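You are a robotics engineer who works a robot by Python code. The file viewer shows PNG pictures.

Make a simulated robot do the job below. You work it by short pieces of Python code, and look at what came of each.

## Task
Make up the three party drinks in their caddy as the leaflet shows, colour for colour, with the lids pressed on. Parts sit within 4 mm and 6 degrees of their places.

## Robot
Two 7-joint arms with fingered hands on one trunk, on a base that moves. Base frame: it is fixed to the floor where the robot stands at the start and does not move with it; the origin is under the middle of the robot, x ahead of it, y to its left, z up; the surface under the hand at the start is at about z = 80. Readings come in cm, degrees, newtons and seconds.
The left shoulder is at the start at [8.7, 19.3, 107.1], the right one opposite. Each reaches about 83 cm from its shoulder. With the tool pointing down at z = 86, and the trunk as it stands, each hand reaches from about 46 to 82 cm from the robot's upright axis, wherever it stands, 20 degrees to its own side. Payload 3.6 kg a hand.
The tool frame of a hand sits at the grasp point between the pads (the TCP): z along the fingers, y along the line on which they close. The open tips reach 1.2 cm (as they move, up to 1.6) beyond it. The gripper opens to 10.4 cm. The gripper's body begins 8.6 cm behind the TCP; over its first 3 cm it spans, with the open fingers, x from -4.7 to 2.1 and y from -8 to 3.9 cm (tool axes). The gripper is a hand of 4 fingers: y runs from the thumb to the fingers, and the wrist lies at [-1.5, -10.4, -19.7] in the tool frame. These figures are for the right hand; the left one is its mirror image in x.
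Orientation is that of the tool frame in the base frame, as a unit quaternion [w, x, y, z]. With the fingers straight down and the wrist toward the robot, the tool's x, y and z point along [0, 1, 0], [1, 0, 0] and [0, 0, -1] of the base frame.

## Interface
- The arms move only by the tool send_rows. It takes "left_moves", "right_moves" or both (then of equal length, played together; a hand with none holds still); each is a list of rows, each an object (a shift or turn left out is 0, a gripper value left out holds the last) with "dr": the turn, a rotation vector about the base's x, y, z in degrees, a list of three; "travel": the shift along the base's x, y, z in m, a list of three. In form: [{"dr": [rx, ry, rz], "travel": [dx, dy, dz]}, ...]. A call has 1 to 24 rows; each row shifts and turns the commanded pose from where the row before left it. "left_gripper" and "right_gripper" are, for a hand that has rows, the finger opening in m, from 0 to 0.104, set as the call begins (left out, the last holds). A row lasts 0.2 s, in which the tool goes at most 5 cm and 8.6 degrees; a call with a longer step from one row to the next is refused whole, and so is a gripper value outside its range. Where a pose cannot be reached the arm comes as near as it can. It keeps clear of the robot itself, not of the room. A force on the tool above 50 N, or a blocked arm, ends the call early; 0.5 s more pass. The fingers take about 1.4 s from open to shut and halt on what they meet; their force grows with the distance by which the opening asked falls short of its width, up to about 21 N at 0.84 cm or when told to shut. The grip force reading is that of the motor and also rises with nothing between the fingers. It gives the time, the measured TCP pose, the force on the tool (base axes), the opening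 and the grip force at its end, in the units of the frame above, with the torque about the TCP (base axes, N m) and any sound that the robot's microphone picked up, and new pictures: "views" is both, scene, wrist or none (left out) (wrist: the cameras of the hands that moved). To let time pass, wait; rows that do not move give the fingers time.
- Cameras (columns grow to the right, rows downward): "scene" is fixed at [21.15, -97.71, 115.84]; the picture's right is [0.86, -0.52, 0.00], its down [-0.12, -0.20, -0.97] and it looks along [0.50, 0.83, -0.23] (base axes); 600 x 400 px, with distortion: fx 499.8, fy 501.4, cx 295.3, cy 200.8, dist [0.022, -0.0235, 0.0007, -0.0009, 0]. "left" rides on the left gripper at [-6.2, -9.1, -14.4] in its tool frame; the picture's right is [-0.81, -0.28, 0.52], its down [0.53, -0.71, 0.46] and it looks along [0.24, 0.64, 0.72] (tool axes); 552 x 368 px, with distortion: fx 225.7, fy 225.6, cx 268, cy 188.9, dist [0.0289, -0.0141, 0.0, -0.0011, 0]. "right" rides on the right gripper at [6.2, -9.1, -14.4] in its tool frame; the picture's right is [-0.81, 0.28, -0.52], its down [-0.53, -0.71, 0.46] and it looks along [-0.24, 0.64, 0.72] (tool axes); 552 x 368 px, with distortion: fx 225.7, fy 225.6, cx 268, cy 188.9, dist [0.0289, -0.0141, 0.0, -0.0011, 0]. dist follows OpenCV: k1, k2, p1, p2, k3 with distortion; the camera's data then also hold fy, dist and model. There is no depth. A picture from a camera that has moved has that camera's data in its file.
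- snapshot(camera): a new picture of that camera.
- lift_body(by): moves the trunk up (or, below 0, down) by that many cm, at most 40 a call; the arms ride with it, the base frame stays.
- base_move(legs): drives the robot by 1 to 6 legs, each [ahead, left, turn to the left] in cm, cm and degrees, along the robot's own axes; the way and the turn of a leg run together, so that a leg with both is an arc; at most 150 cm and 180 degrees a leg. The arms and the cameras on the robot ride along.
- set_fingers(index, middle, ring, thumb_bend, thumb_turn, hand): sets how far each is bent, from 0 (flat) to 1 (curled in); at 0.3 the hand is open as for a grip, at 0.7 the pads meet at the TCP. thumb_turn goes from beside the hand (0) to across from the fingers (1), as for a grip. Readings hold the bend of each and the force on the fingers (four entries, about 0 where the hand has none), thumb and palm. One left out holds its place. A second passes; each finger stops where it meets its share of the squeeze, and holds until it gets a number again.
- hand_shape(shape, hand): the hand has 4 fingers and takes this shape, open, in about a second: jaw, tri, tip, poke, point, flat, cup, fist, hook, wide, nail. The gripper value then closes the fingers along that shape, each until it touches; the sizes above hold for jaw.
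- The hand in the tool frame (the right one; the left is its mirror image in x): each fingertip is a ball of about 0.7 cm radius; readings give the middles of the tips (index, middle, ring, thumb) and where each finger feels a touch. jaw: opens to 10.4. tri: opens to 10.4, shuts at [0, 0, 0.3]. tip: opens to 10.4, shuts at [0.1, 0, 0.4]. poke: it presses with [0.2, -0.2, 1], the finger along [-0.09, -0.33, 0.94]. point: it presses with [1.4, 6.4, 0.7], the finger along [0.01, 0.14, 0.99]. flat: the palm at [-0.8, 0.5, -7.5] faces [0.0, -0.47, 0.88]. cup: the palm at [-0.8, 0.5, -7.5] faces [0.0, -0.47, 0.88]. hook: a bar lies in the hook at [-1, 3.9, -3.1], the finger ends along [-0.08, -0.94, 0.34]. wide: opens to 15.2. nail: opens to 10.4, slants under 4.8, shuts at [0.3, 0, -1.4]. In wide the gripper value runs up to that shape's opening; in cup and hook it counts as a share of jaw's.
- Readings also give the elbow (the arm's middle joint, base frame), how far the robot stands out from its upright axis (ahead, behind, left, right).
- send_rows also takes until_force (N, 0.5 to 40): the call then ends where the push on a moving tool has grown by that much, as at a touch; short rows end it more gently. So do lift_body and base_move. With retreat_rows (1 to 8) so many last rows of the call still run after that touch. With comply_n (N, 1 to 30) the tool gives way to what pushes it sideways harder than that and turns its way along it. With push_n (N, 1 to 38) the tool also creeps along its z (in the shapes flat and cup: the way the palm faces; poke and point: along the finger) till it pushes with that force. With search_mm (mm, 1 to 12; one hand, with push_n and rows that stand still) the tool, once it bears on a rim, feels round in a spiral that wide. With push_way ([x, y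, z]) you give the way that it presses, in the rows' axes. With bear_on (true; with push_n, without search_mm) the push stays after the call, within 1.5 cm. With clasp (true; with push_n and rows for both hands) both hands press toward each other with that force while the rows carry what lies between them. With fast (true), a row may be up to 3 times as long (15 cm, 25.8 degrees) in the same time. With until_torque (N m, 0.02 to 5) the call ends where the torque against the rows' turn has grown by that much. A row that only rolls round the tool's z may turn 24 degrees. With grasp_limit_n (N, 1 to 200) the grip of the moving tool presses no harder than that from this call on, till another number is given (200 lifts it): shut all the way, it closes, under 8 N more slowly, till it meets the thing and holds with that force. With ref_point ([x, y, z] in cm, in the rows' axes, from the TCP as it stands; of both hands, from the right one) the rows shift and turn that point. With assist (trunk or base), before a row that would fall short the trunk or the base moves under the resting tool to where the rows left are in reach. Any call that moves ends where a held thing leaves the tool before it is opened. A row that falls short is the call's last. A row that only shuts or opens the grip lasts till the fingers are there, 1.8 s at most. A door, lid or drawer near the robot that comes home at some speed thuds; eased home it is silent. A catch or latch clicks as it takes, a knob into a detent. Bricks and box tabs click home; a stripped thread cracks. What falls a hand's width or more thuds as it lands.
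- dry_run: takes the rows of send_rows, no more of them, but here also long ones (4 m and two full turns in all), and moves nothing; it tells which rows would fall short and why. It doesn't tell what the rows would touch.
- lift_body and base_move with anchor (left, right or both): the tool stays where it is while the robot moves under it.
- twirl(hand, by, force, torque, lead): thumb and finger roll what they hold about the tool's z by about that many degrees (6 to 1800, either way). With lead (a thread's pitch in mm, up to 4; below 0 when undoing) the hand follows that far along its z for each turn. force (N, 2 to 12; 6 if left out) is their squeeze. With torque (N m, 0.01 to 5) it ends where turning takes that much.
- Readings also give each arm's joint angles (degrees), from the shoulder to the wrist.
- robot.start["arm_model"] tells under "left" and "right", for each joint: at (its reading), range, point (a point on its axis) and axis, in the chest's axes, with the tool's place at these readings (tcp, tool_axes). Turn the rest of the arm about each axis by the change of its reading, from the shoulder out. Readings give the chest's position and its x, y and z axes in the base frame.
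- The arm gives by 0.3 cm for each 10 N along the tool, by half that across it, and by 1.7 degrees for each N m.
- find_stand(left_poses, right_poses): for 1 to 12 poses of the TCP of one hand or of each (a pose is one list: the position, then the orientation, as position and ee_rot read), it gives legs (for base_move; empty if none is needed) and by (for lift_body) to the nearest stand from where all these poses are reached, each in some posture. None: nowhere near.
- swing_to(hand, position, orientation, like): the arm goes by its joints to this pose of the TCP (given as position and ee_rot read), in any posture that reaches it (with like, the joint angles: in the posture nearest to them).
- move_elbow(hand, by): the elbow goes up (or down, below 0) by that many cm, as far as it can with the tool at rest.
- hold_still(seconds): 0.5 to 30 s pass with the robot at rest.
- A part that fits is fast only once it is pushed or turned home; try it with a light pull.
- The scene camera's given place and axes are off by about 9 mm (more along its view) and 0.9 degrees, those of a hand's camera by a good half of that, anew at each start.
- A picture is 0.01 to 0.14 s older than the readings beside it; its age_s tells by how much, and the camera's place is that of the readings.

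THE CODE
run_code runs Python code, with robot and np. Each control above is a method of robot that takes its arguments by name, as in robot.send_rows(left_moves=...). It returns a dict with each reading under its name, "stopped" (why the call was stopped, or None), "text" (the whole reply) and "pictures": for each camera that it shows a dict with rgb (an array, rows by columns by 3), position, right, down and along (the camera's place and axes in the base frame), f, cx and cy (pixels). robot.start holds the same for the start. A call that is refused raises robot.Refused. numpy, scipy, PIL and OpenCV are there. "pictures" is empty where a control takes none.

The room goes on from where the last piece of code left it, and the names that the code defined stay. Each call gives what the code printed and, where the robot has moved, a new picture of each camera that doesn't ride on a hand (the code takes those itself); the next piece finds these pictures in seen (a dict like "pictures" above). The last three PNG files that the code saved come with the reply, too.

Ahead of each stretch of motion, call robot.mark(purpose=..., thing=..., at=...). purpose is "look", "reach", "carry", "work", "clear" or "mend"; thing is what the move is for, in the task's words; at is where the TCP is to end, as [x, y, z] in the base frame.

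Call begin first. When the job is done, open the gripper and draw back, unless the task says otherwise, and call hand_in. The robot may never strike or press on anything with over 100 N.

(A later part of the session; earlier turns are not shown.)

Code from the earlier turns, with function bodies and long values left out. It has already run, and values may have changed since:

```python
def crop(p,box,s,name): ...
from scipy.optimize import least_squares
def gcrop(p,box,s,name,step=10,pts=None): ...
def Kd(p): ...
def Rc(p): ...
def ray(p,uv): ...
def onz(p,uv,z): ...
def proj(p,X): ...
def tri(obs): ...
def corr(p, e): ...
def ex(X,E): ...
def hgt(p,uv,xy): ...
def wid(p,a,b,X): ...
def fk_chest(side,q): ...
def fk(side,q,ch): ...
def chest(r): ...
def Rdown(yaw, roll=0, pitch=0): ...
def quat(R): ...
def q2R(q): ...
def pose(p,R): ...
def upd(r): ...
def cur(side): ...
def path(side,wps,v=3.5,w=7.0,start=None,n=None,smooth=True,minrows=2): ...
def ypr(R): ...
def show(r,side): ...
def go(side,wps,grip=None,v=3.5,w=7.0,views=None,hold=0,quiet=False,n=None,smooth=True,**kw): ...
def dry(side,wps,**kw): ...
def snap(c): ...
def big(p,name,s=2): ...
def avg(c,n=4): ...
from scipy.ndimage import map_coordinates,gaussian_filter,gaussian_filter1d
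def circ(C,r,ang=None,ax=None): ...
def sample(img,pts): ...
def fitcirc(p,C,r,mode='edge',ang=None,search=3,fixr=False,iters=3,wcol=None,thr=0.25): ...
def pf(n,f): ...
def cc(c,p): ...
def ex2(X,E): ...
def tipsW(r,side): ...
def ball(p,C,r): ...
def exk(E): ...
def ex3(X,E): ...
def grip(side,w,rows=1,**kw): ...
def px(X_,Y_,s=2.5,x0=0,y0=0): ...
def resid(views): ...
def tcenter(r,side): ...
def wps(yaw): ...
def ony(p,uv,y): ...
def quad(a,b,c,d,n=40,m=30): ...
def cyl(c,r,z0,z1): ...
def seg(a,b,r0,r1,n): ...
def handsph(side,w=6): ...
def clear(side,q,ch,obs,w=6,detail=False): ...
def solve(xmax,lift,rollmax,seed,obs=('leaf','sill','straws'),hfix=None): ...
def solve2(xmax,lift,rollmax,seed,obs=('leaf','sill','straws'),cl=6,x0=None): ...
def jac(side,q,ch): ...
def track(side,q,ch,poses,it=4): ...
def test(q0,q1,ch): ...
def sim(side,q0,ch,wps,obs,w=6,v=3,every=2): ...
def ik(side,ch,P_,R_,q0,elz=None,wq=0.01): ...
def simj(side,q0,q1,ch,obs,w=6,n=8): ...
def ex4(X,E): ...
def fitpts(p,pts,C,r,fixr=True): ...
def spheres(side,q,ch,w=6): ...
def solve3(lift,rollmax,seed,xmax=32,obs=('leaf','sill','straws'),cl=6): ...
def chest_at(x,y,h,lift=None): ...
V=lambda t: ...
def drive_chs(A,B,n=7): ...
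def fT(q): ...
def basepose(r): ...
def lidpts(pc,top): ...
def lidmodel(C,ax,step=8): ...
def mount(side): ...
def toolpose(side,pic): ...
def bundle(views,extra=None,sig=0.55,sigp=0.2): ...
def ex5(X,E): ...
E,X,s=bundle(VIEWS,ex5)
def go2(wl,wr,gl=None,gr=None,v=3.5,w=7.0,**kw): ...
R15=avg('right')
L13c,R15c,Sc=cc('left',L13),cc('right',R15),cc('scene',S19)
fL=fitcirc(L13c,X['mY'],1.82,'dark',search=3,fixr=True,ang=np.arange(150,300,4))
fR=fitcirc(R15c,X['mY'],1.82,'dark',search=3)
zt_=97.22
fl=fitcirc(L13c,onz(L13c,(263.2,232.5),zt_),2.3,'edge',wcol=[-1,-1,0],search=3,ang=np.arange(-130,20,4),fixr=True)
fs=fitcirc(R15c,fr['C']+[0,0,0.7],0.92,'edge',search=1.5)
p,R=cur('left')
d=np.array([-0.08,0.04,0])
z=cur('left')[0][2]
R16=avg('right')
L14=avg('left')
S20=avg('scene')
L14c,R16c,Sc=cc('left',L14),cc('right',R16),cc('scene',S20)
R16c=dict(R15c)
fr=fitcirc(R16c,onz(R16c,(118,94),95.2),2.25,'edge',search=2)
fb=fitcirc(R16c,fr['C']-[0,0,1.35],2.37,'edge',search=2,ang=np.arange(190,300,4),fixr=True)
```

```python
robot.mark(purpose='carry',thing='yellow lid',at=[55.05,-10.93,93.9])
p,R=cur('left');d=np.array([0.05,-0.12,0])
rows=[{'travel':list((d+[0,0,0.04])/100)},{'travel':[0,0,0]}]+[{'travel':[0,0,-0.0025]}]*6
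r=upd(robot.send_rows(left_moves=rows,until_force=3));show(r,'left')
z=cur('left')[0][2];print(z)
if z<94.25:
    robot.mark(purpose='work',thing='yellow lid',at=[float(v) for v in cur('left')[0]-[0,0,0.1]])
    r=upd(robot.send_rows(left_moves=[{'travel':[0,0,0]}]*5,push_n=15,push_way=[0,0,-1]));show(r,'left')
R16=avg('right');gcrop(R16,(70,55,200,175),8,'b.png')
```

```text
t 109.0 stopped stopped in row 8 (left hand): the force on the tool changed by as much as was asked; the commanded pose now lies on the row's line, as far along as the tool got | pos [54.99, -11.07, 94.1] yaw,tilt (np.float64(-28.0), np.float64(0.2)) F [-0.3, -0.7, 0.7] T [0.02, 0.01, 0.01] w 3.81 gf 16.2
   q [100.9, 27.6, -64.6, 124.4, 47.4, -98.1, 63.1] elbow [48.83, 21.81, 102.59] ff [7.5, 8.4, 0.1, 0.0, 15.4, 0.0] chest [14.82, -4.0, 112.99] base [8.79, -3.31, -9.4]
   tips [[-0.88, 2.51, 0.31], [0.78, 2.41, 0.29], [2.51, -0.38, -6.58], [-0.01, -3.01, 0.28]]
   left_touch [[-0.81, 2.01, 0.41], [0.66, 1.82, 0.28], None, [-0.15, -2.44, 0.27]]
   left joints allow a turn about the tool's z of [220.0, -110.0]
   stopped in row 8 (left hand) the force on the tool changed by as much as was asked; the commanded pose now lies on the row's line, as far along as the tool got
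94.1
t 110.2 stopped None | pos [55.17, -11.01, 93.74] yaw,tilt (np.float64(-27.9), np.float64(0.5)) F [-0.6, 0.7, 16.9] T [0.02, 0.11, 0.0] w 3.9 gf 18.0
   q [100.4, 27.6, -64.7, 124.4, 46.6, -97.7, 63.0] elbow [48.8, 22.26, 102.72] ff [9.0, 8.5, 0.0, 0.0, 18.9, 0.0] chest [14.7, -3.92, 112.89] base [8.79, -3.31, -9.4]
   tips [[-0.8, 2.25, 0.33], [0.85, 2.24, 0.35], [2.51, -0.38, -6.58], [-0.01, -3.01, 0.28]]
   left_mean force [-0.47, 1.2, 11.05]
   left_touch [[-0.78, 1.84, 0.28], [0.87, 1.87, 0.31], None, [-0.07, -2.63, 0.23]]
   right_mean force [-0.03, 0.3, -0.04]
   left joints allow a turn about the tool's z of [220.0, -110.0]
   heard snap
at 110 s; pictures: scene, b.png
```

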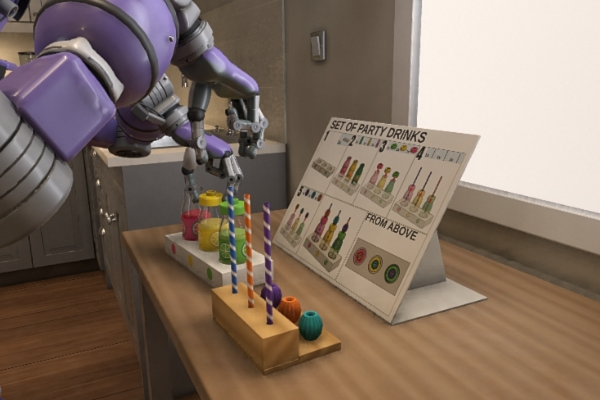

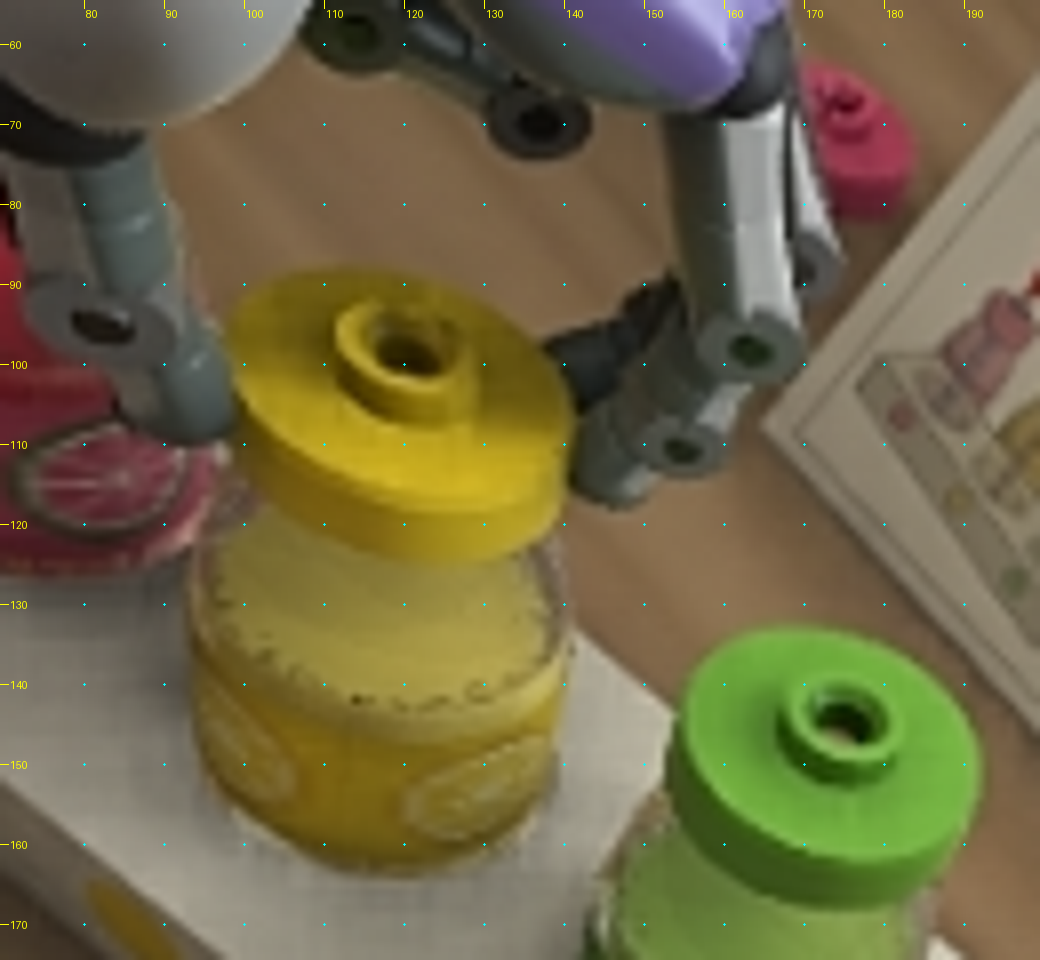

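```python
robot.mark(purpose='clear',thing='yellow lid',at=[55.1,-11,98.5])
r=grip('left',6.3)
LP=X['lidP'].copy();p,R=cur('left');RP=Rdown(-15)
wl=[(p+[0,0,4.5],None),([62,-4,100],Rdown(-24)),([74,2.6,94],RP),([LP[0]+0.1,LP[1],85.3],RP)]
q=sim('left',r['left_joint angles'],chest(r),wl+[([LP[0]+0.3,LP[1],81.4],RP)],('leaf','caddyb'),every=2)
```

```text
t 112.7 stopped None | pos [55.16, -11.0, 93.95] yaw,tilt (np.float64(-27.9), np.float64(0.5)) F [-0.3, 1.3, 0.6] T [0.02, -0.05, 0.01] w 6.25 gf 0.0
   q [100.6, 27.6, -64.5, 124.5, 46.8, -98.0, 63.0] elbow [48.58, 22.17, 102.87] ff [0.1, 0.0, 0.0, 0.0, 0.1, 0.0] chest [14.81, -3.96, 113.0] base [8.79, -3.31, -9.4]
   tips [[-0.96, 3.79, 0.37], [0.91, 3.76, 0.4], [2.46, -0.7, -5.62], [0.03, -3.96, 0.26]]
   left_mean force [0.02, 0.47, 0.46]
   right_mean force [0.15, 0.29, -0.02]
   left joints allow a turn about the tool's z of [220.0, -140.0]
0 [ 55. -11.  94.] err 0.0 [101.  28. -64. 124.  47. -98.  63.] el [ 49.  22. 103.] {'leaf': (15.4, 8), 'caddyb': (0.6, 21), 'table': (14.0, 0)}
2 [ 55. -11.  98.] err 0.0 [ 106.   26.  -61.  123.   53. -102.   63.] el [ 50.  21. 105.] {'leaf': (17.6, 8), 'caddyb': (2.1, 21), 'table': (18.5, 0)}
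4 [ 58.  -7. 100.] err 0.0 [ 106.   31.  -57.  121.   56. -100.   58.] el [ 49.  24. 106.] {'leaf': (15.6, 8), 'caddyb': (3.3, 21), 'table': (19.6, 22)}
6 [ 63.  -3. 100.] err 0.0 [105.  37. -55. 114.  57. -96.  50.] el [ 48.  27. 106.] {'leaf': (11.7, 8), 'caddyb': (4.6, 21), 'table': (19.9, 22)}
8 [68.  0. 98.] err 0.0 [103.  40. -55. 106.  55. -90.  44.] el [ 47.  29. 106.] {'leaf': (7.8, 0), 'caddyb': (8.5, 22), 'table': (18.0, 0)}
10 [73.  2. 95.] err 0.0 [101.  40. -56.  96.  52. -83.  40.] el [ 47.  28. 105.] {'leaf': (5.8, 0), 'caddyb': (12.1, 25), 'table': (14.9, 0)}
12 [77.  3. 91.] err 0.0 [100.  36. -58.  84.  49. -76.  35.] el [ 48.  26. 104.] {'leaf': (5.5, 5), 'caddyb': (11.7, 35), 'table': (11.0, 0)}
14 [80.  2. 86.] err 0.0 [ 97.  31. -60.  73.  47. -67.  31.] el [ 48.  24. 102.] {'leaf': (5.9, 28), 'caddyb': (11.3, 35), 'table': (5.7, 0)}
16 [80.  2. 81.] err 0.0 [ 94.  30. -61.  70.  45. -62.  31.] el [ 47.  24. 100.] {'leaf': (6.1, 29), 'caddyb': (9.9, 49), 'table': (1.5, 0)}
at 113 s; pictures: scene
```

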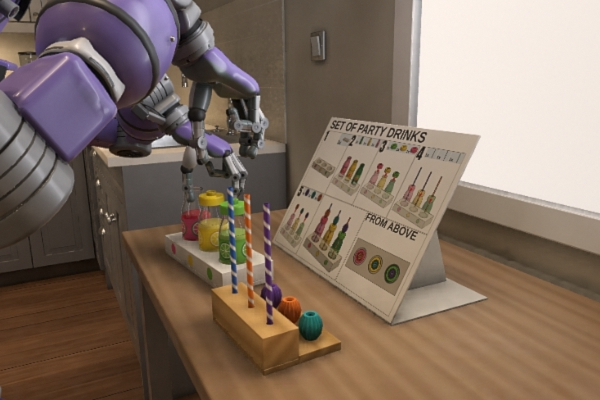

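```python
robot.mark(purpose='reach',thing='pink lid',at=[LP[0]+0.3,LP[1],81.4])
r=go('left',wl,v=3.4)
L15=avg('left');L15c=cc('left',L15)
ft=fitcirc(L15c,X['lidP']-[0,0,0.64],2.28,'edge',search=3);pf('top',ft)
gcrop(L15,(240,200,350,300),9,'a.png',pts=ft['e'])
c=(ft['C'][:2]*2+X['lidP'][:2])/3
if np.linalg.norm(ft['C'][:2]-X['lidP'][:2])<0.5 and r['stopped'] is None:
    p,R=cur('left');g=np.r_[c-(R@np.array([0.05,-0.25,0]))[:2],81.4]
    r=go('left',[(g+[0,0,1.5],None),(g,None)],v=0.9,until_force=3)
    L16=avg('left');L16c=cc('left',L16);p,R=cur('left')
    ft=fitcirc(L16c,np.r_[c,81.45],2.3,'edge',search=3,ang=np.arange(-120,30,4),fixr=True);pf('top',ft);d=R.T@(ft['C']-p);print('in tool',d)
    if abs(d[0])<0.3 and abs(d[1])<0.6:
        r=grip('left',0,grasp_limit_n=18);print(tcenter(r,'left'))
        L17=avg('left');gcrop(L17,(220,170,330,290),8,'b.png',pts=ft['e'])
```

```text
t 115.9 stopped None | pos [79.97, 2.38, 84.34] yaw,tilt (np.float64(-15.3), np.float64(0.5)) F [0.0, 0.2, 0.4] T [-0.01, 0.0, -0.02] w 6.23 gf 0.1
   q [96.6, 31.2, -60.2, 72.4, 46.6, -66.0, 30.5] elbow [47.74, 24.16, 101.32] ff [0.1, 0.1, 0.0, 0.0, 0.1, 0.0] chest [14.81, -3.96, 112.98] base [8.78, -3.3, -9.4]
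   tips [[-0.96, 3.79, 0.37], [0.91, 3.76, 0.4], [2.46, -0.7, -5.62], [-0.07, -3.99, 0.33]]
   left joints allow a turn about the tool's z of [60.0, -80.0]
top [79.87  2.48 81.45] r 2.275 uv [281.63 240.84] res 0.1 72
t 117.6 stopped None | pos [80.06, 2.35, 81.45] yaw,tilt (np.float64(-15.3), np.float64(0.5)) F [-0.1, -0.2, 0.5] T [-0.01, 0.01, 0.0] w 6.23 gf 0.1
   q [94.2, 30.1, -60.6, 69.9, 44.9, -62.5, 30.2] elbow [47.44, 23.69, 100.35] ff [0.0, 0.0, 0.0, 0.1, 0.0, 0.0] chest [14.81, -3.96, 112.98] base [8.79, -3.31, -9.4]
   tips [[-0.96, 3.79, 0.37], [0.91, 3.76, 0.4], [2.46, -0.7, -5.62], [-0.07, -3.99, 0.33]]
   left joints allow a turn about the tool's z of [60.0, -80.0]
top [79.95  2.56 81.45] r 2.3 uv [263.3  232.91] res 0.1 38
in tool [ 0.17 -0.16  0.  ]
t 119.3 stopped None | pos [80.05, 2.37, 81.45] yaw,tilt (np.float64(-15.3), np.float64(0.5)) F [0.0, 0.4, -0.1] T [0.01, -0.01, 0.02] w 3.71 gf 16.0
   q [94.2, 30.2, -60.5, 69.9, 44.9, -62.5, 30.2] elbow [47.44, 23.69, 100.35] ff [7.6, 7.1, 0.1, 0.0, 15.1, 0.1] chest [14.81, -3.96, 112.98] base [8.79, -3.31, -9.4]
   tips [[-0.89, 2.63, 0.38], [0.92, 2.5, 0.42], [2.46, -0.72, -6.01], [-0.01, -2.79, 0.32]]
   left_mean force [-0.16, -0.02, -0.03]
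   left_touch [[-0.73, 2.09, 0.37], [0.7, 2.13, 0.43], None, [-0.02, -2.26, 0.27]]
   right_mean force [-0.16, -0.05, 0.03]
   left joints allow a turn about the tool's z of [60.0, -80.0]
(array([ 0.04, -0.02]), np.float64(2.244393934572082))
at 119 s; pictures: scene, a.png, b.png
```

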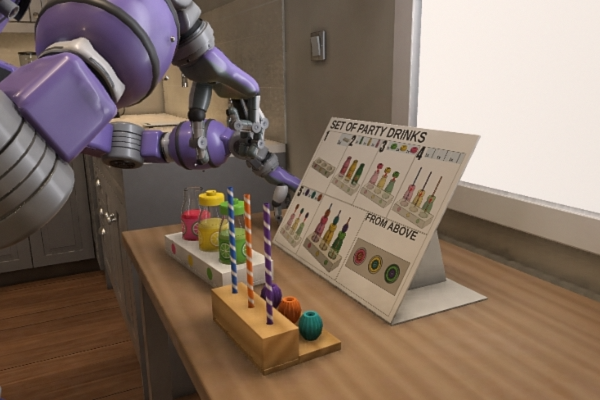

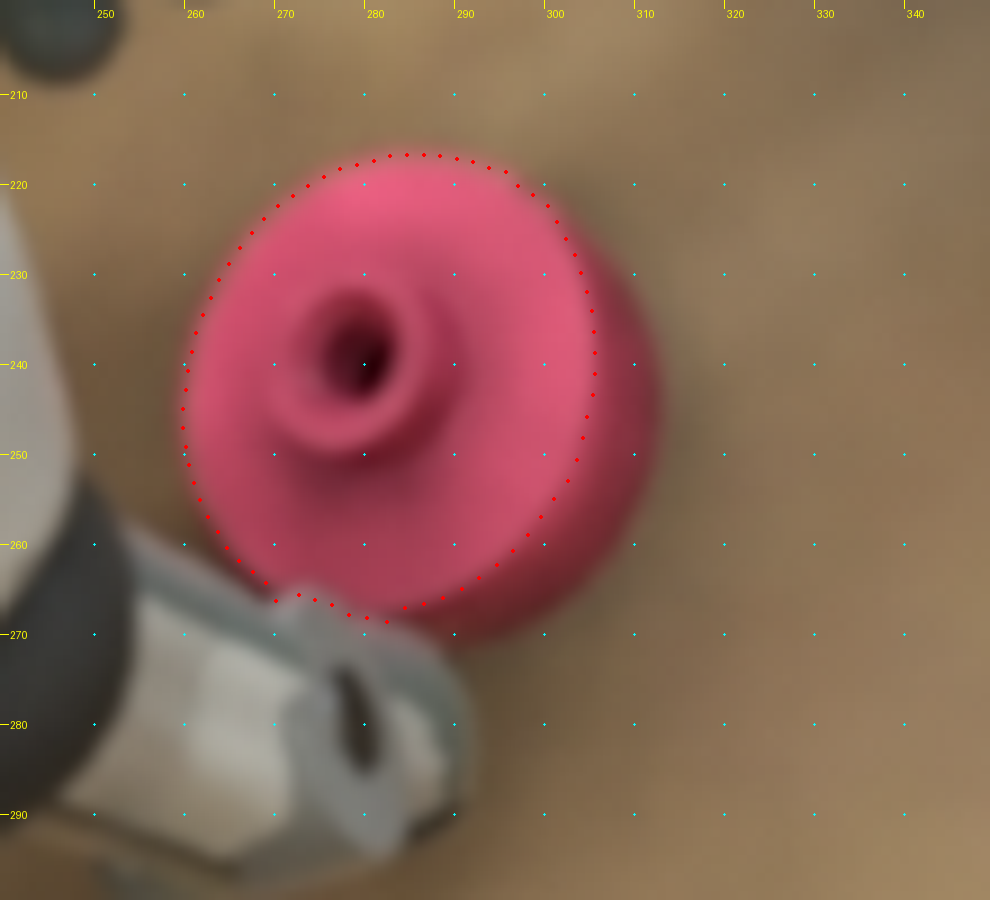

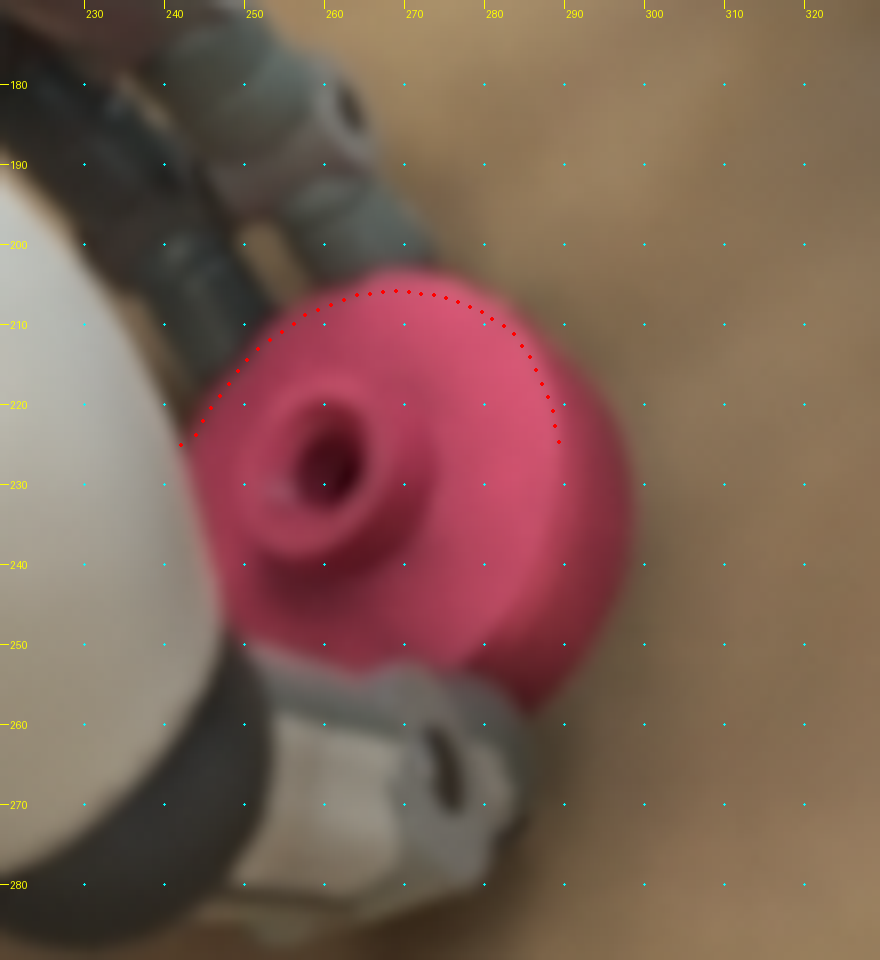

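```python
CP=np.array([0.08,0.0,0]);RP=Rdown(-25)
tg=np.r_[X['mP'][:2]-(RP@CP)[:2],96.8]
p,R=cur('left')
wl=[(p+[-0.5,0,4],None),([72,3,95.5],Rdown(-18)),([61,-0.5,99.5],Rdown(-23)),(tg+[0.5,0.2,1.8],RP),(tg,RP)]
dry('left',wl+[(tg-[0,0,3],None)])
Rref=avg('right');Sref=avg('scene')
robot.mark(purpose='carry',thing='pink lid',at=[tg[0],tg[1],93.9])
r=go('left',wl,v=3.5)
L18=avg('left');R17=avg('right');S21=avg('scene');L18c,R17c,Sc=cc('left',L18),cc('right',R17),cc('scene',S21)
p,R=cur('left');C=p+R@CP
fL=fitcirc(L18c,X['mP'],1.82,'dark',search=3,fixr=True,ang=np.arange(160,290,4));pf('rim L',fL)
fR=fitcirc(R17c,X['mP'],1.8,'dark',search=3,fixr=True,ang=np.arange(150,330,4));pf('rim R',fR)
fR0=fitcirc(cc('right',Rref),X['mP'],1.8,'dark',search=3);pf('rim R before',fR0)
fl=fitcirc(L18c,onz(L18c,(264,229.5),C[2]),2.3,'edge',search=3,ang=np.arange(-130,20,4),fixr=True);pf('lid L',fl)
fr=fitcirc(R17c,C+(fR['C']-X['mP']),2.25,'edge',search=2.5);pf('lid R',fr)
print('L',fl['C']-fL['C'],'R',fr['C']-fR['C'])
gcrop(L18,(230,190,330,290),9,'a.png',pts=np.r_[fL['e'],fl['e']])
gcrop(R17,(25,5,105,85),12,'b.png',pts=np.r_[fR['e'],fr['e']])
gcrop(S21,(165,155,230,210),16,'c.png',pts=np.r_[proj(Sc,circ(X['mP'],1.83)),proj(Sc,lidmodel(np.r_[X['mP'][:2],C[2]],[0,0,1]))])
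```

```text
13 every row is in reach
left fingertips at the last pose, as now bent (base frame): [[56.3, -4.6, 93.4], [57.0, -3.0, 93.4], [54.8, -0.2, 99.8], [51.8, -1.6, 93.5]]
t 122.2 stopped None | pos [54.34, -2.83, 96.73] yaw,tilt (np.float64(-24.8), np.float64(0.3)) F [-0.2, 0.3, 0.6] T [0.0, 0.02, -0.02] w 3.62 gf 18.0
   q [100.1, 41.1, -55.5, 134.2, 56.4, -100.6, 62.1] elbow [46.41, 29.43, 103.91] ff [9.3, 8.8, 0.0, 0.1, 17.7, 0.0] chest [14.84, -3.98, 112.85] base [8.79, -3.3, -9.4]
   tips [[-0.9, 2.47, 0.43], [0.85, 2.52, 0.26], [2.49, -0.41, -6.59], [-0.01, -2.79, 0.32]]
   left_touch [[-0.8, 2.2, 0.42], [0.67, 2.12, 0.26], None, [-0.15, -2.24, 0.23]]
   left joints allow a turn about the tool's z of [230.0, -140.0]
rim L [54.49 -2.71 93.85] r 1.82 uv [279.06 241.89] res 0.05 16
rim R [54.25 -2.93 93.85] r 1.8 uv [63.75 54.75] res 0.1 45
rim R before [54.25 -2.95 93.85] r 1.792 uv [63.64 54.67] res 0.19 68
lid L [54.32 -2.95 96.73] r 2.3 uv [264.87 230.23] res 0.28 38
lid R [54.16 -3.04 96.73] r 2.225 uv [60.37 32.97] res 0.11 65
L [-0.16 -0.24  2.88] R [-0.09 -0.11  2.88]
at 122 s; pictures: scene, a.png, b.png, c.png
```

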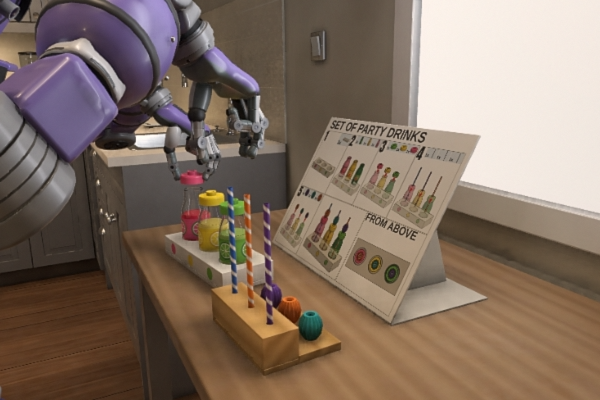

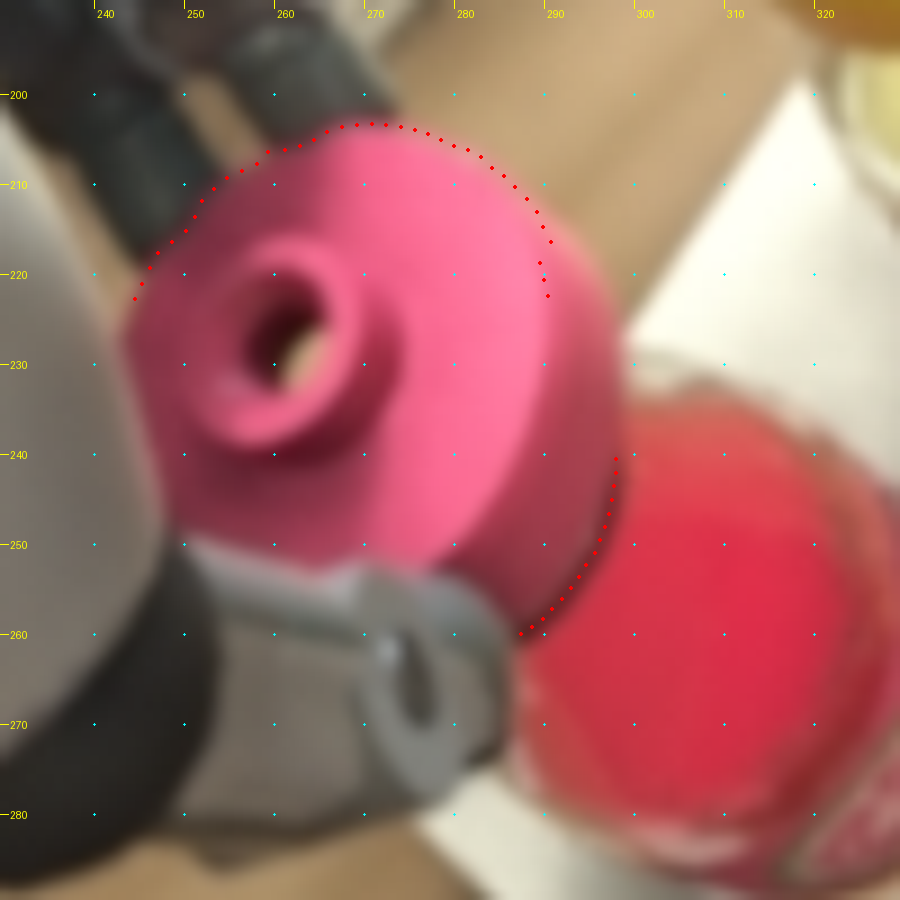

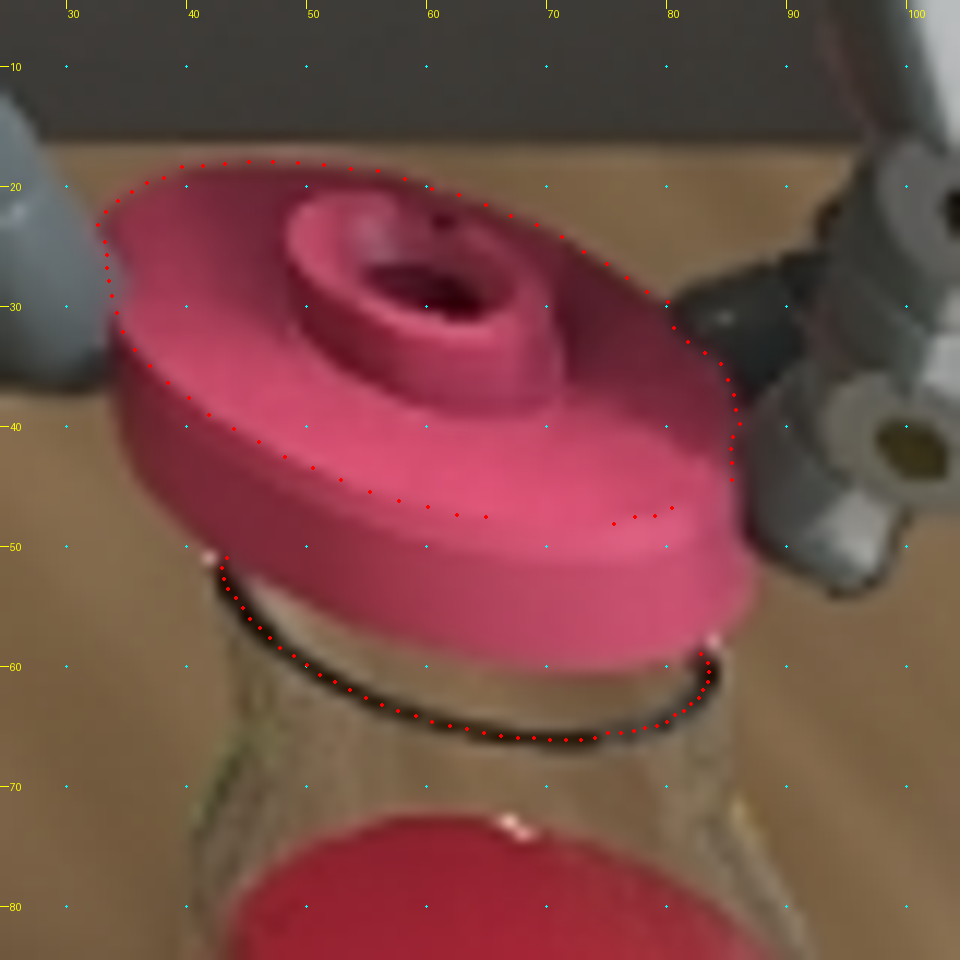

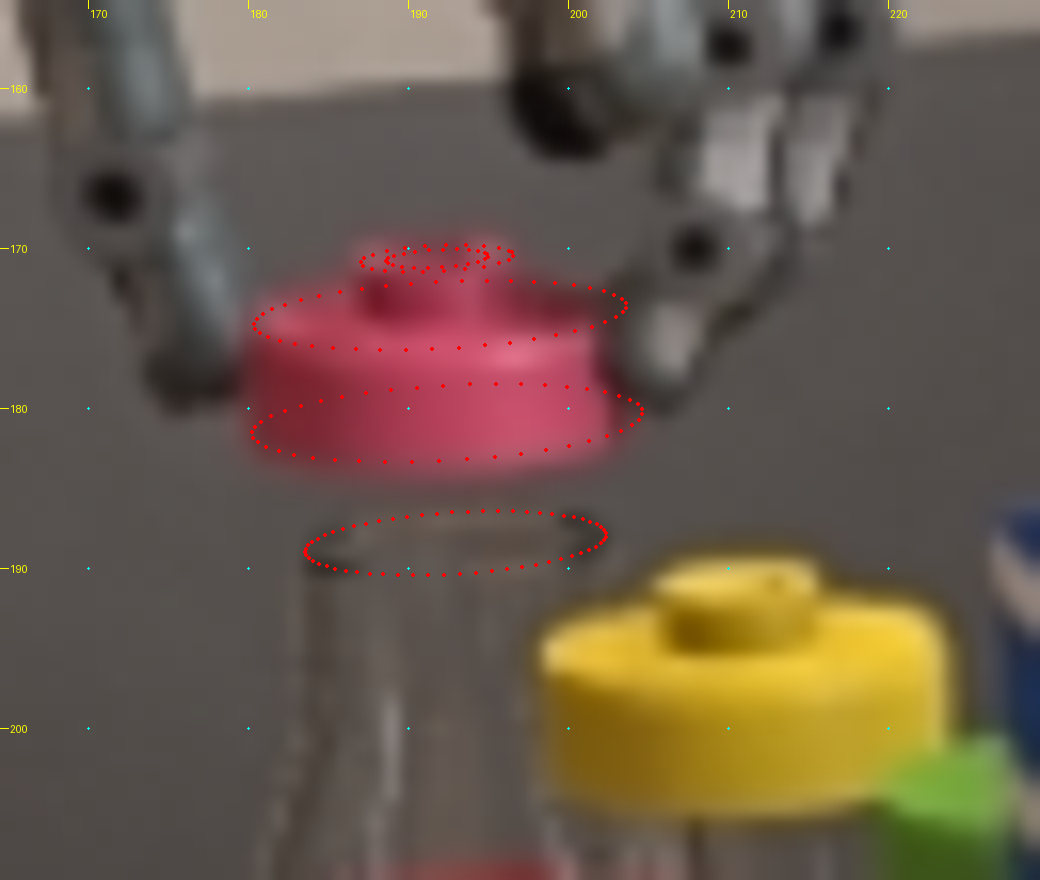

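```python
p,R=cur('left');d=np.array([0.16,0.08,0])
rows=[{'travel':list((d+[0,0,-0.5])/100)},{'travel':[0,0,-0.004]}]+[{'travel':[0,0,-0.003]}]*7
r=upd(robot.send_rows(left_moves=rows,until_force=3.5));show(r,'left')
z=cur('left')[0][2];print(z)
if z<94.3:
    robot.mark(purpose='work',thing='pink lid',at=[float(v) for v in cur('left')[0]-[0,0,0.1]])
    r=upd(robot.send_rows(left_moves=[{'travel':[0,0,0]}]*5,push_n=15,push_way=[0,0,-1]));show(r,'left')
R18=avg('right');gcrop(R18,(20,15,200,175),6,'b.png')
```

```text
t 124.1 stopped stopped in row 7 (left hand): the force on the tool changed by as much as was asked; the commanded pose now lies on the row's line, as far along as the tool got | pos [54.53, -2.76, 95.25] yaw,tilt (np.float64(-24.9), np.float64(0.3)) F [-0.2, 0.2, 1.2] T [0.03, 0.01, 0.0] w 3.62 gf 18.0
   q [98.3, 42.2, -57.6, 134.4, 53.8, -98.1, 62.0] elbow [45.78, 29.51, 103.39] ff [9.1, 9.5, 0.0, 0.0, 18.0, 0.1] chest [14.78, -4.02, 113.0] base [8.79, -3.3, -9.4]
   tips [[-0.9, 2.47, 0.43], [0.85, 2.52, 0.26], [2.49, -0.41, -6.59], [-0.05, -2.82, 0.3]]
   left_touch [[-0.8, 2.2, 0.43], [0.68, 2.06, 0.28], None, [-0.07, -2.25, 0.26]]
   left joints allow a turn about the tool's z of [230.0, -140.0]
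   stopped in row 7 (left hand) the force on the tool changed by as much as was asked; the commanded pose now lies on the row's line, as far along as the tool got
95.25
at 124 s; pictures: scene, b.png
```

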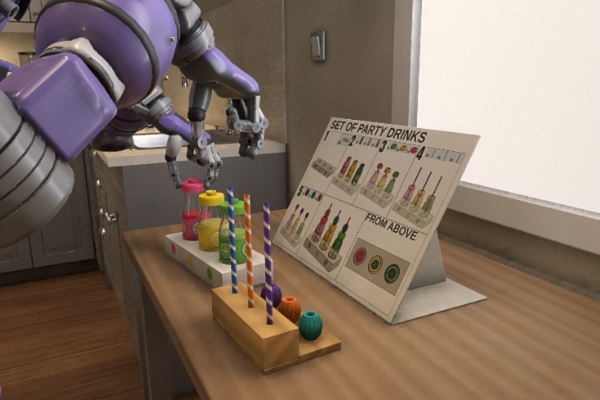

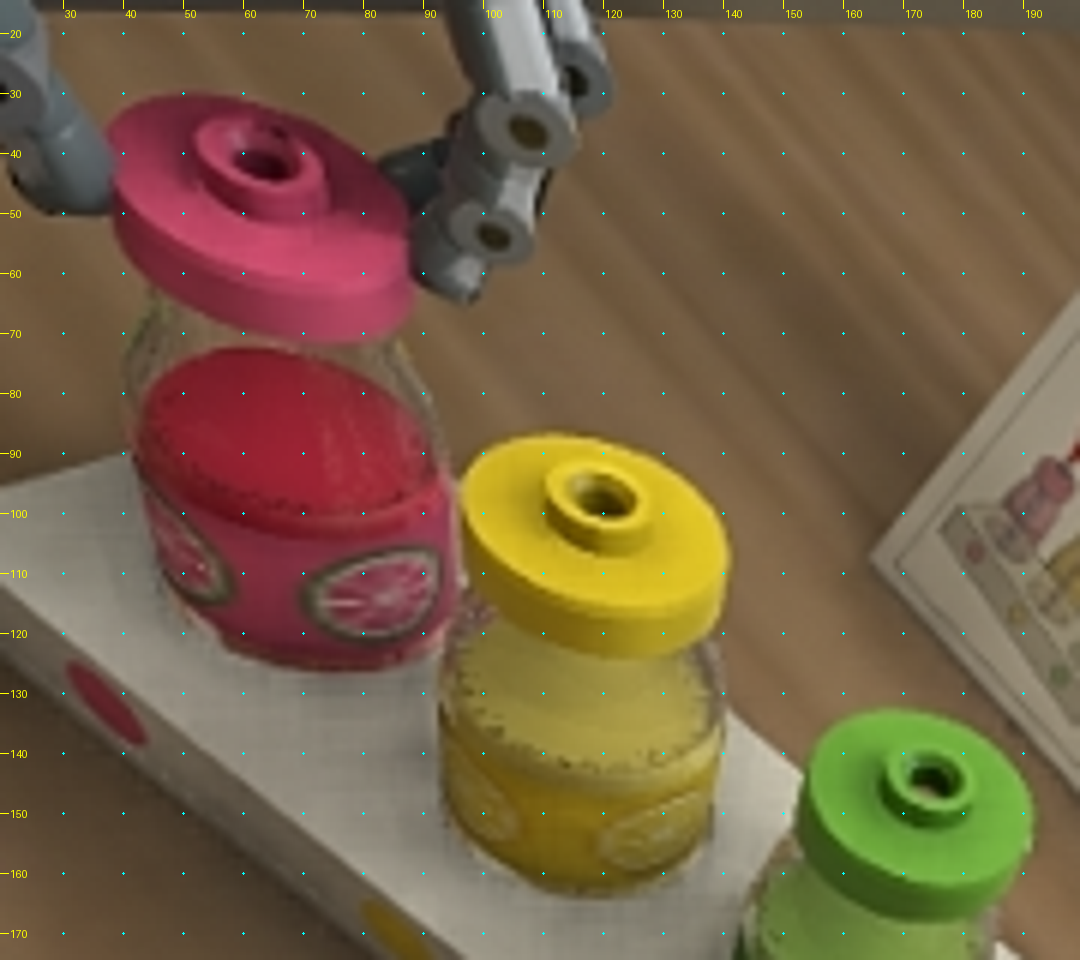

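```python
R18c=dict(R17c);R18c['rgb']=R18['rgb'];S22=avg('scene');Sc=cc('scene',S22)
for nm,pc in [('R17',R17c),('R18',R18c)]:
    g_=fitcirc(pc,onz(pc,(119,101),93.95),2.25,'edge',search=2);pf('yellow '+nm,g_)
for z in (95.15,95.25):
    fr=fitcirc(R18c,onz(R18c,(63,45.5),z),2.25,'edge',search=2);pf('lid R',fr)
    fb=fitcirc(R18c,fr['C']-[0,0,1.35],2.37,'edge',search=2,ang=np.arange(190,310,4),fixr=True);pf('lid bottom R',fb)
print(fR['C'],fR0['C'])
gcrop(S22,(165,165,230,220),16,'c.png',pts=np.r_[proj(Sc,circ(X['mP'],1.83)),proj(Sc,lidmodel(np.r_[X['mP'][:2],95.22],[0,0,1]))])
L19=avg('left');L19c=cc('left',L19)
gcrop(L19,(230,190,350,300),8,'a.png')
```

```text
yellow R17 [ 54.96 -10.87  93.95] r 2.26 uv [119.63 101.53] res 0.09 62
yellow R18 [ 54.98 -10.83  93.95] r 2.257 uv [119.55 101.24] res 0.1 64
lid R [54.28 -3.02 95.15] r 2.289 uv [63.2  45.52] res 0.38 63
lid bottom R [54.23 -3.13 93.8 ] r 2.37 uv [64.82 56.38] res 0.2 30
lid R [54.22 -3.13 95.25] r 2.277 uv [63.26 45.53] res 0.38 63
lid bottom R [54.17 -3.22 93.9 ] r 2.37 uv [64.77 56.32] res 0.2 30
[54.25 -2.93 93.85] [54.25 -2.95 93.85]
at 124 s; pictures: c.png, a.png
```

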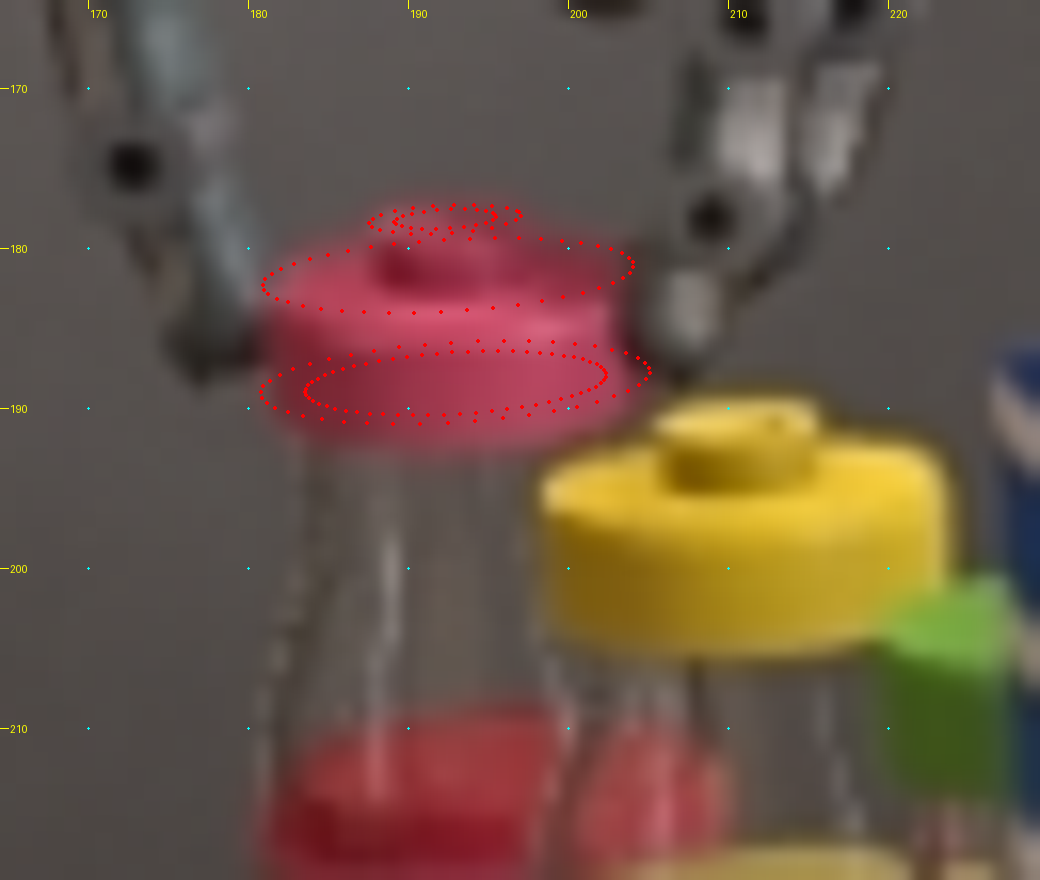

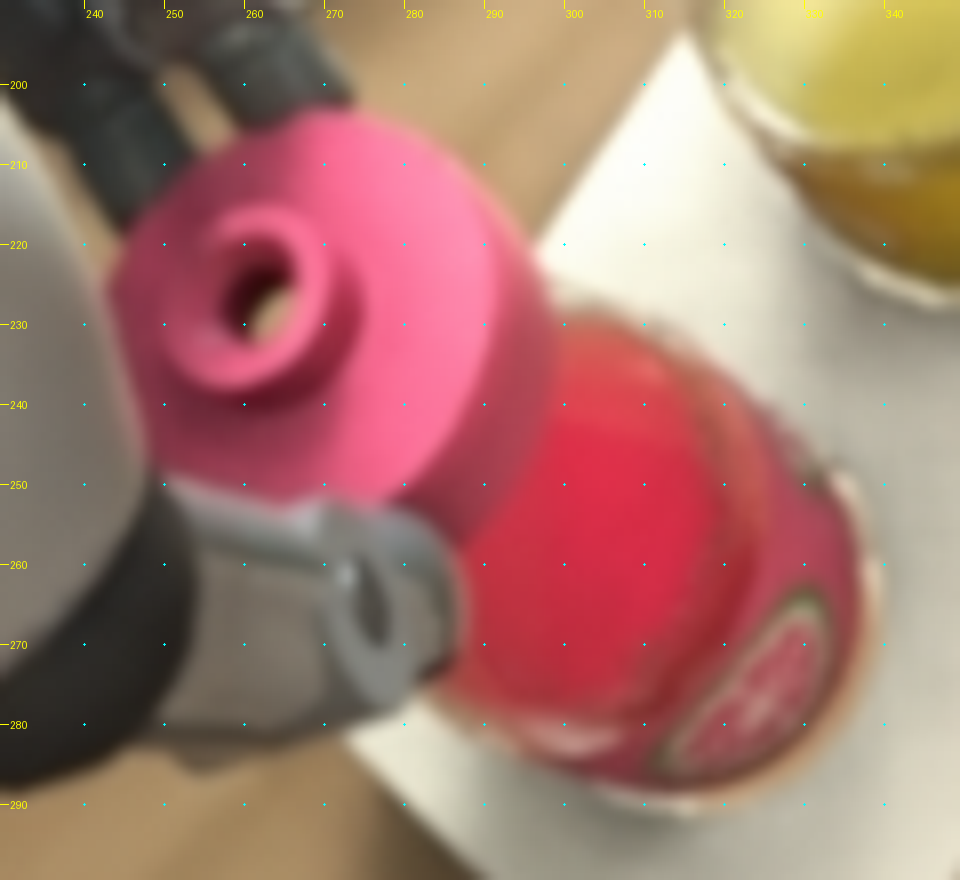

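```python
def edges_on(p,pts3,pts3b,search=2,thr=0.3):
    img=p['rgb'].astype(float);uv=proj(p,pts3);t=proj(p,pts3b)-uv
    nrm=np.stack([t[:,1],-t[:,0]],1);nrm/=np.linalg.norm(nrm,axis=1)[:,None]
    ss=np.arange(-search,search+.01,0.1);pr=sample(img,uv[:,None]+ss[None,:,None]*nrm[:,None])
    sc=np.linalg.norm(gaussian_filter1d(pr,4,axis=1,order=1,mode='nearest'),axis=2);k=sc.argmax(1);m=sc.max(1)
    ok=(k>1)&(k<len(ss)-2)&(m>thr*np.percentile(m,70))
    return uv+ss[k][:,None]*nrm,nrm,ok
def fitlid(specs,C,tilt=(0,0),zprior=None,iters=4):
    # specs: (pic, height, radius, angles, world shift of that camera)
    x=np.r_[C,tilt]
    def pts(x,h,r,a):
        ax=np.array([np.radians(x[3]),np.radians(x[4]),1]);ax/=np.linalg.norm(ax);return circ(x[:3]+h*ax,r,a,ax)
    for it in range(iters):
        ed=[edges_on(p,pts(x,h,r,a)+sh,pts(x,h,r,a+0.5)+sh,2.2 if it==0 else 1.3) for p,h,r,a,sh in specs]
        def f(x):
            o=[((proj(p,pts(x,h,r,a)+sh)-e)*n).sum(1)[ok] for (p,h,r,a,sh),(e,n,ok) in zip(specs,ed)]
            if zprior: o.append([(x[2]-zprior)*10])
            return np.concatenate(o)
        s=least_squares(f,x,loss='cauchy',f_scale=0.3);x=s.x
    return x,np.median(np.abs(s.fun)),ed,[proj(p,pts(x,h,r,a)+sh) for p,h,r,a,sh in specs]
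A=np.arange(0,360,5.)
shR=fR0['C']-X['mP']
for nm,pc,sc,z in [('hover',R17c,cc('scene',S21),96.7),('now',R18c,Sc,95.2)]:
    specs=[(pc,0,2.25,A,shR),(pc,-1.35,2.37,np.arange(185,320,4.),shR),(pc,0.7,0.9,np.arange(160,300,8.),shR),(sc,-1.35,2.37,np.arange(170,300,5.),np.zeros(3)),(sc,0,2.25,np.arange(100,180,5.),np.zeros(3))]
    x,res,ed,pp=fitlid(specs,np.r_[X['mP'][:2]+[0,-0.1],z],(0,-3));print(nm,x,'offset',x[:2]-X['mP'][:2],res)
gcrop(R18,(25,15,105,95),12,'b.png',pts=np.concatenate(pp[:3]));gcrop(S22,(165,165,230,220),16,'c.png',pts=np.concatenate(pp[3:]))
```

```text
hover [54.31 -2.7  96.66  1.58 -1.73] offset [-0.06 -0.08] 0.2183688883606935
now [54.48 -2.62 95.02  0.12 -4.13] offset [0.11 0.  ] 0.19821179044078935
at 124 s; pictures: b.png, c.png
```

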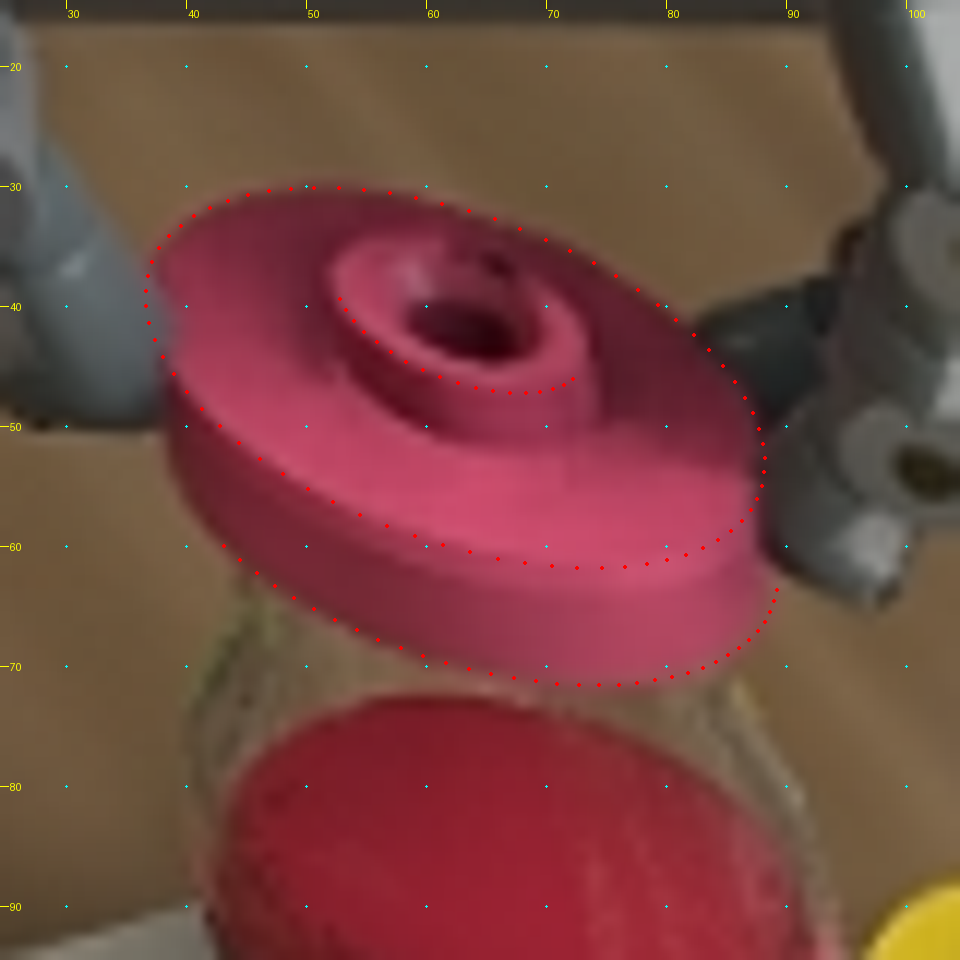

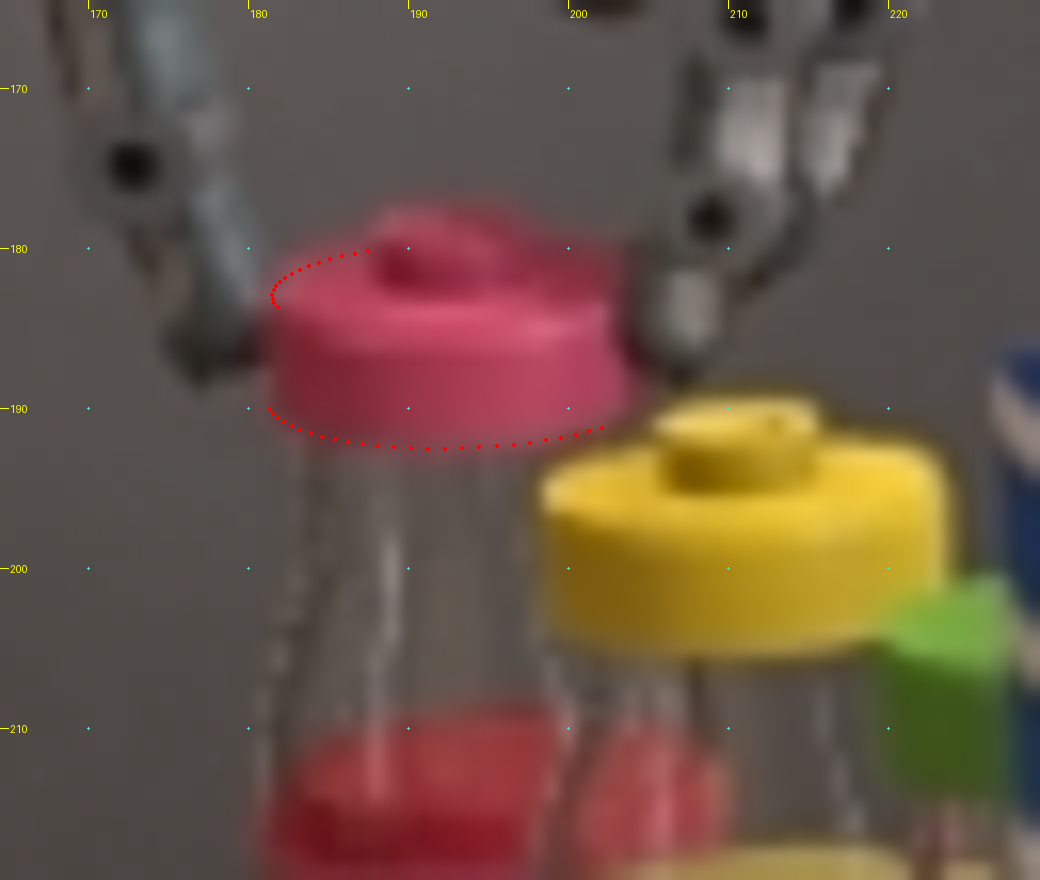

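```python
robot.mark(purpose='carry',thing='pink lid',at=[54.55,-2.6,93.9])
rows=[{'travel':[0.0002,0.0014,0.0],'dr':[-2.3,0,0]},{'travel':[0,0,0]}]+[{'travel':[0,0,-0.0025]}]*6
r=upd(robot.send_rows(left_moves=rows,until_force=3.5));show(r,'left')
z=cur('left')[0][2];print(z)
if z<94.3:
    robot.mark(purpose='work',thing='pink lid',at=[float(v) for v in cur('left')[0]-[0,0,0.1]])
    r=upd(robot.send_rows(left_moves=[{'travel':[0,0,0]}]*5,push_n=15,push_way=[0,0,-1]));show(r,'left')
R19=avg('right');gcrop(R19,(20,15,200,175),6,'b.png')
```

```text
t 126.4 stopped stopped in row 8 (left hand): the force on the tool changed by as much as was asked; the commanded pose now lies on the row's line, as far along as the tool got | pos [54.42, -2.6, 93.91] yaw,tilt (np.float64(-24.9), np.float64(2.3)) F [-0.3, 0.0, 1.5] T [0.0, -0.02, 0.03] w 3.62 gf 18.5
   q [95.1, 44.5, -57.2, 135.5, 51.6, -94.5, 61.9] elbow [45.02, 31.07, 102.52] ff [10.1, 9.0, 0.0, 0.0, 18.5, 0.1] chest [14.78, -4.02, 113.0] base [8.79, -3.31, -9.4]
   tips [[-1.03, 2.49, 0.4], [0.85, 2.52, 0.26], [2.49, -0.41, -6.59], [-0.03, -2.78, 0.28]]
   left_touch [[-0.8, 2.14, 0.45], [0.75, 2.08, 0.29], None, [-0.01, -2.32, 0.27]]
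   left joints allow a turn about the tool's z of [230.0, -100.0]
   stopped in row 8 (left hand) the force on the tool changed by as much as was asked; the commanded pose now lies on the row's line, as far along as the tool got
93.91
t 127.6 stopped None | pos [54.55, -2.59, 93.93] yaw,tilt (np.float64(-24.8), np.float64(2.6)) F [-0.9, 0.9, 15.1] T [0.04, 0.03, 0.0] w 3.61 gf 18.0
   q [94.7, 44.5, -57.3, 135.6, 50.8, -94.0, 61.9] elbow [44.99, 31.05, 102.88] ff [10.1, 9.4, 0.0, 0.0, 19.0, 0.1] chest [14.75, -4.03, 112.88] base [8.79, -3.31, -9.4]
   tips [[-0.86, 2.45, 0.39], [0.97, 2.4, 0.29], [2.49, -0.41, -6.59], [-0.08, -2.97, 0.33]]
   left_mean force [-0.4, 0.23, 11.38]
   left_touch [[-0.7, 2.11, 0.41], [0.74, 2.01, 0.29], None, [0.03, -2.36, 0.28]]
   right_mean force [0.16, 0.01, -0.01]
   left joints allow a turn about the tool's z of [230.0, -100.0]
   heard snap
at 128 s; pictures: scene, b.png
```

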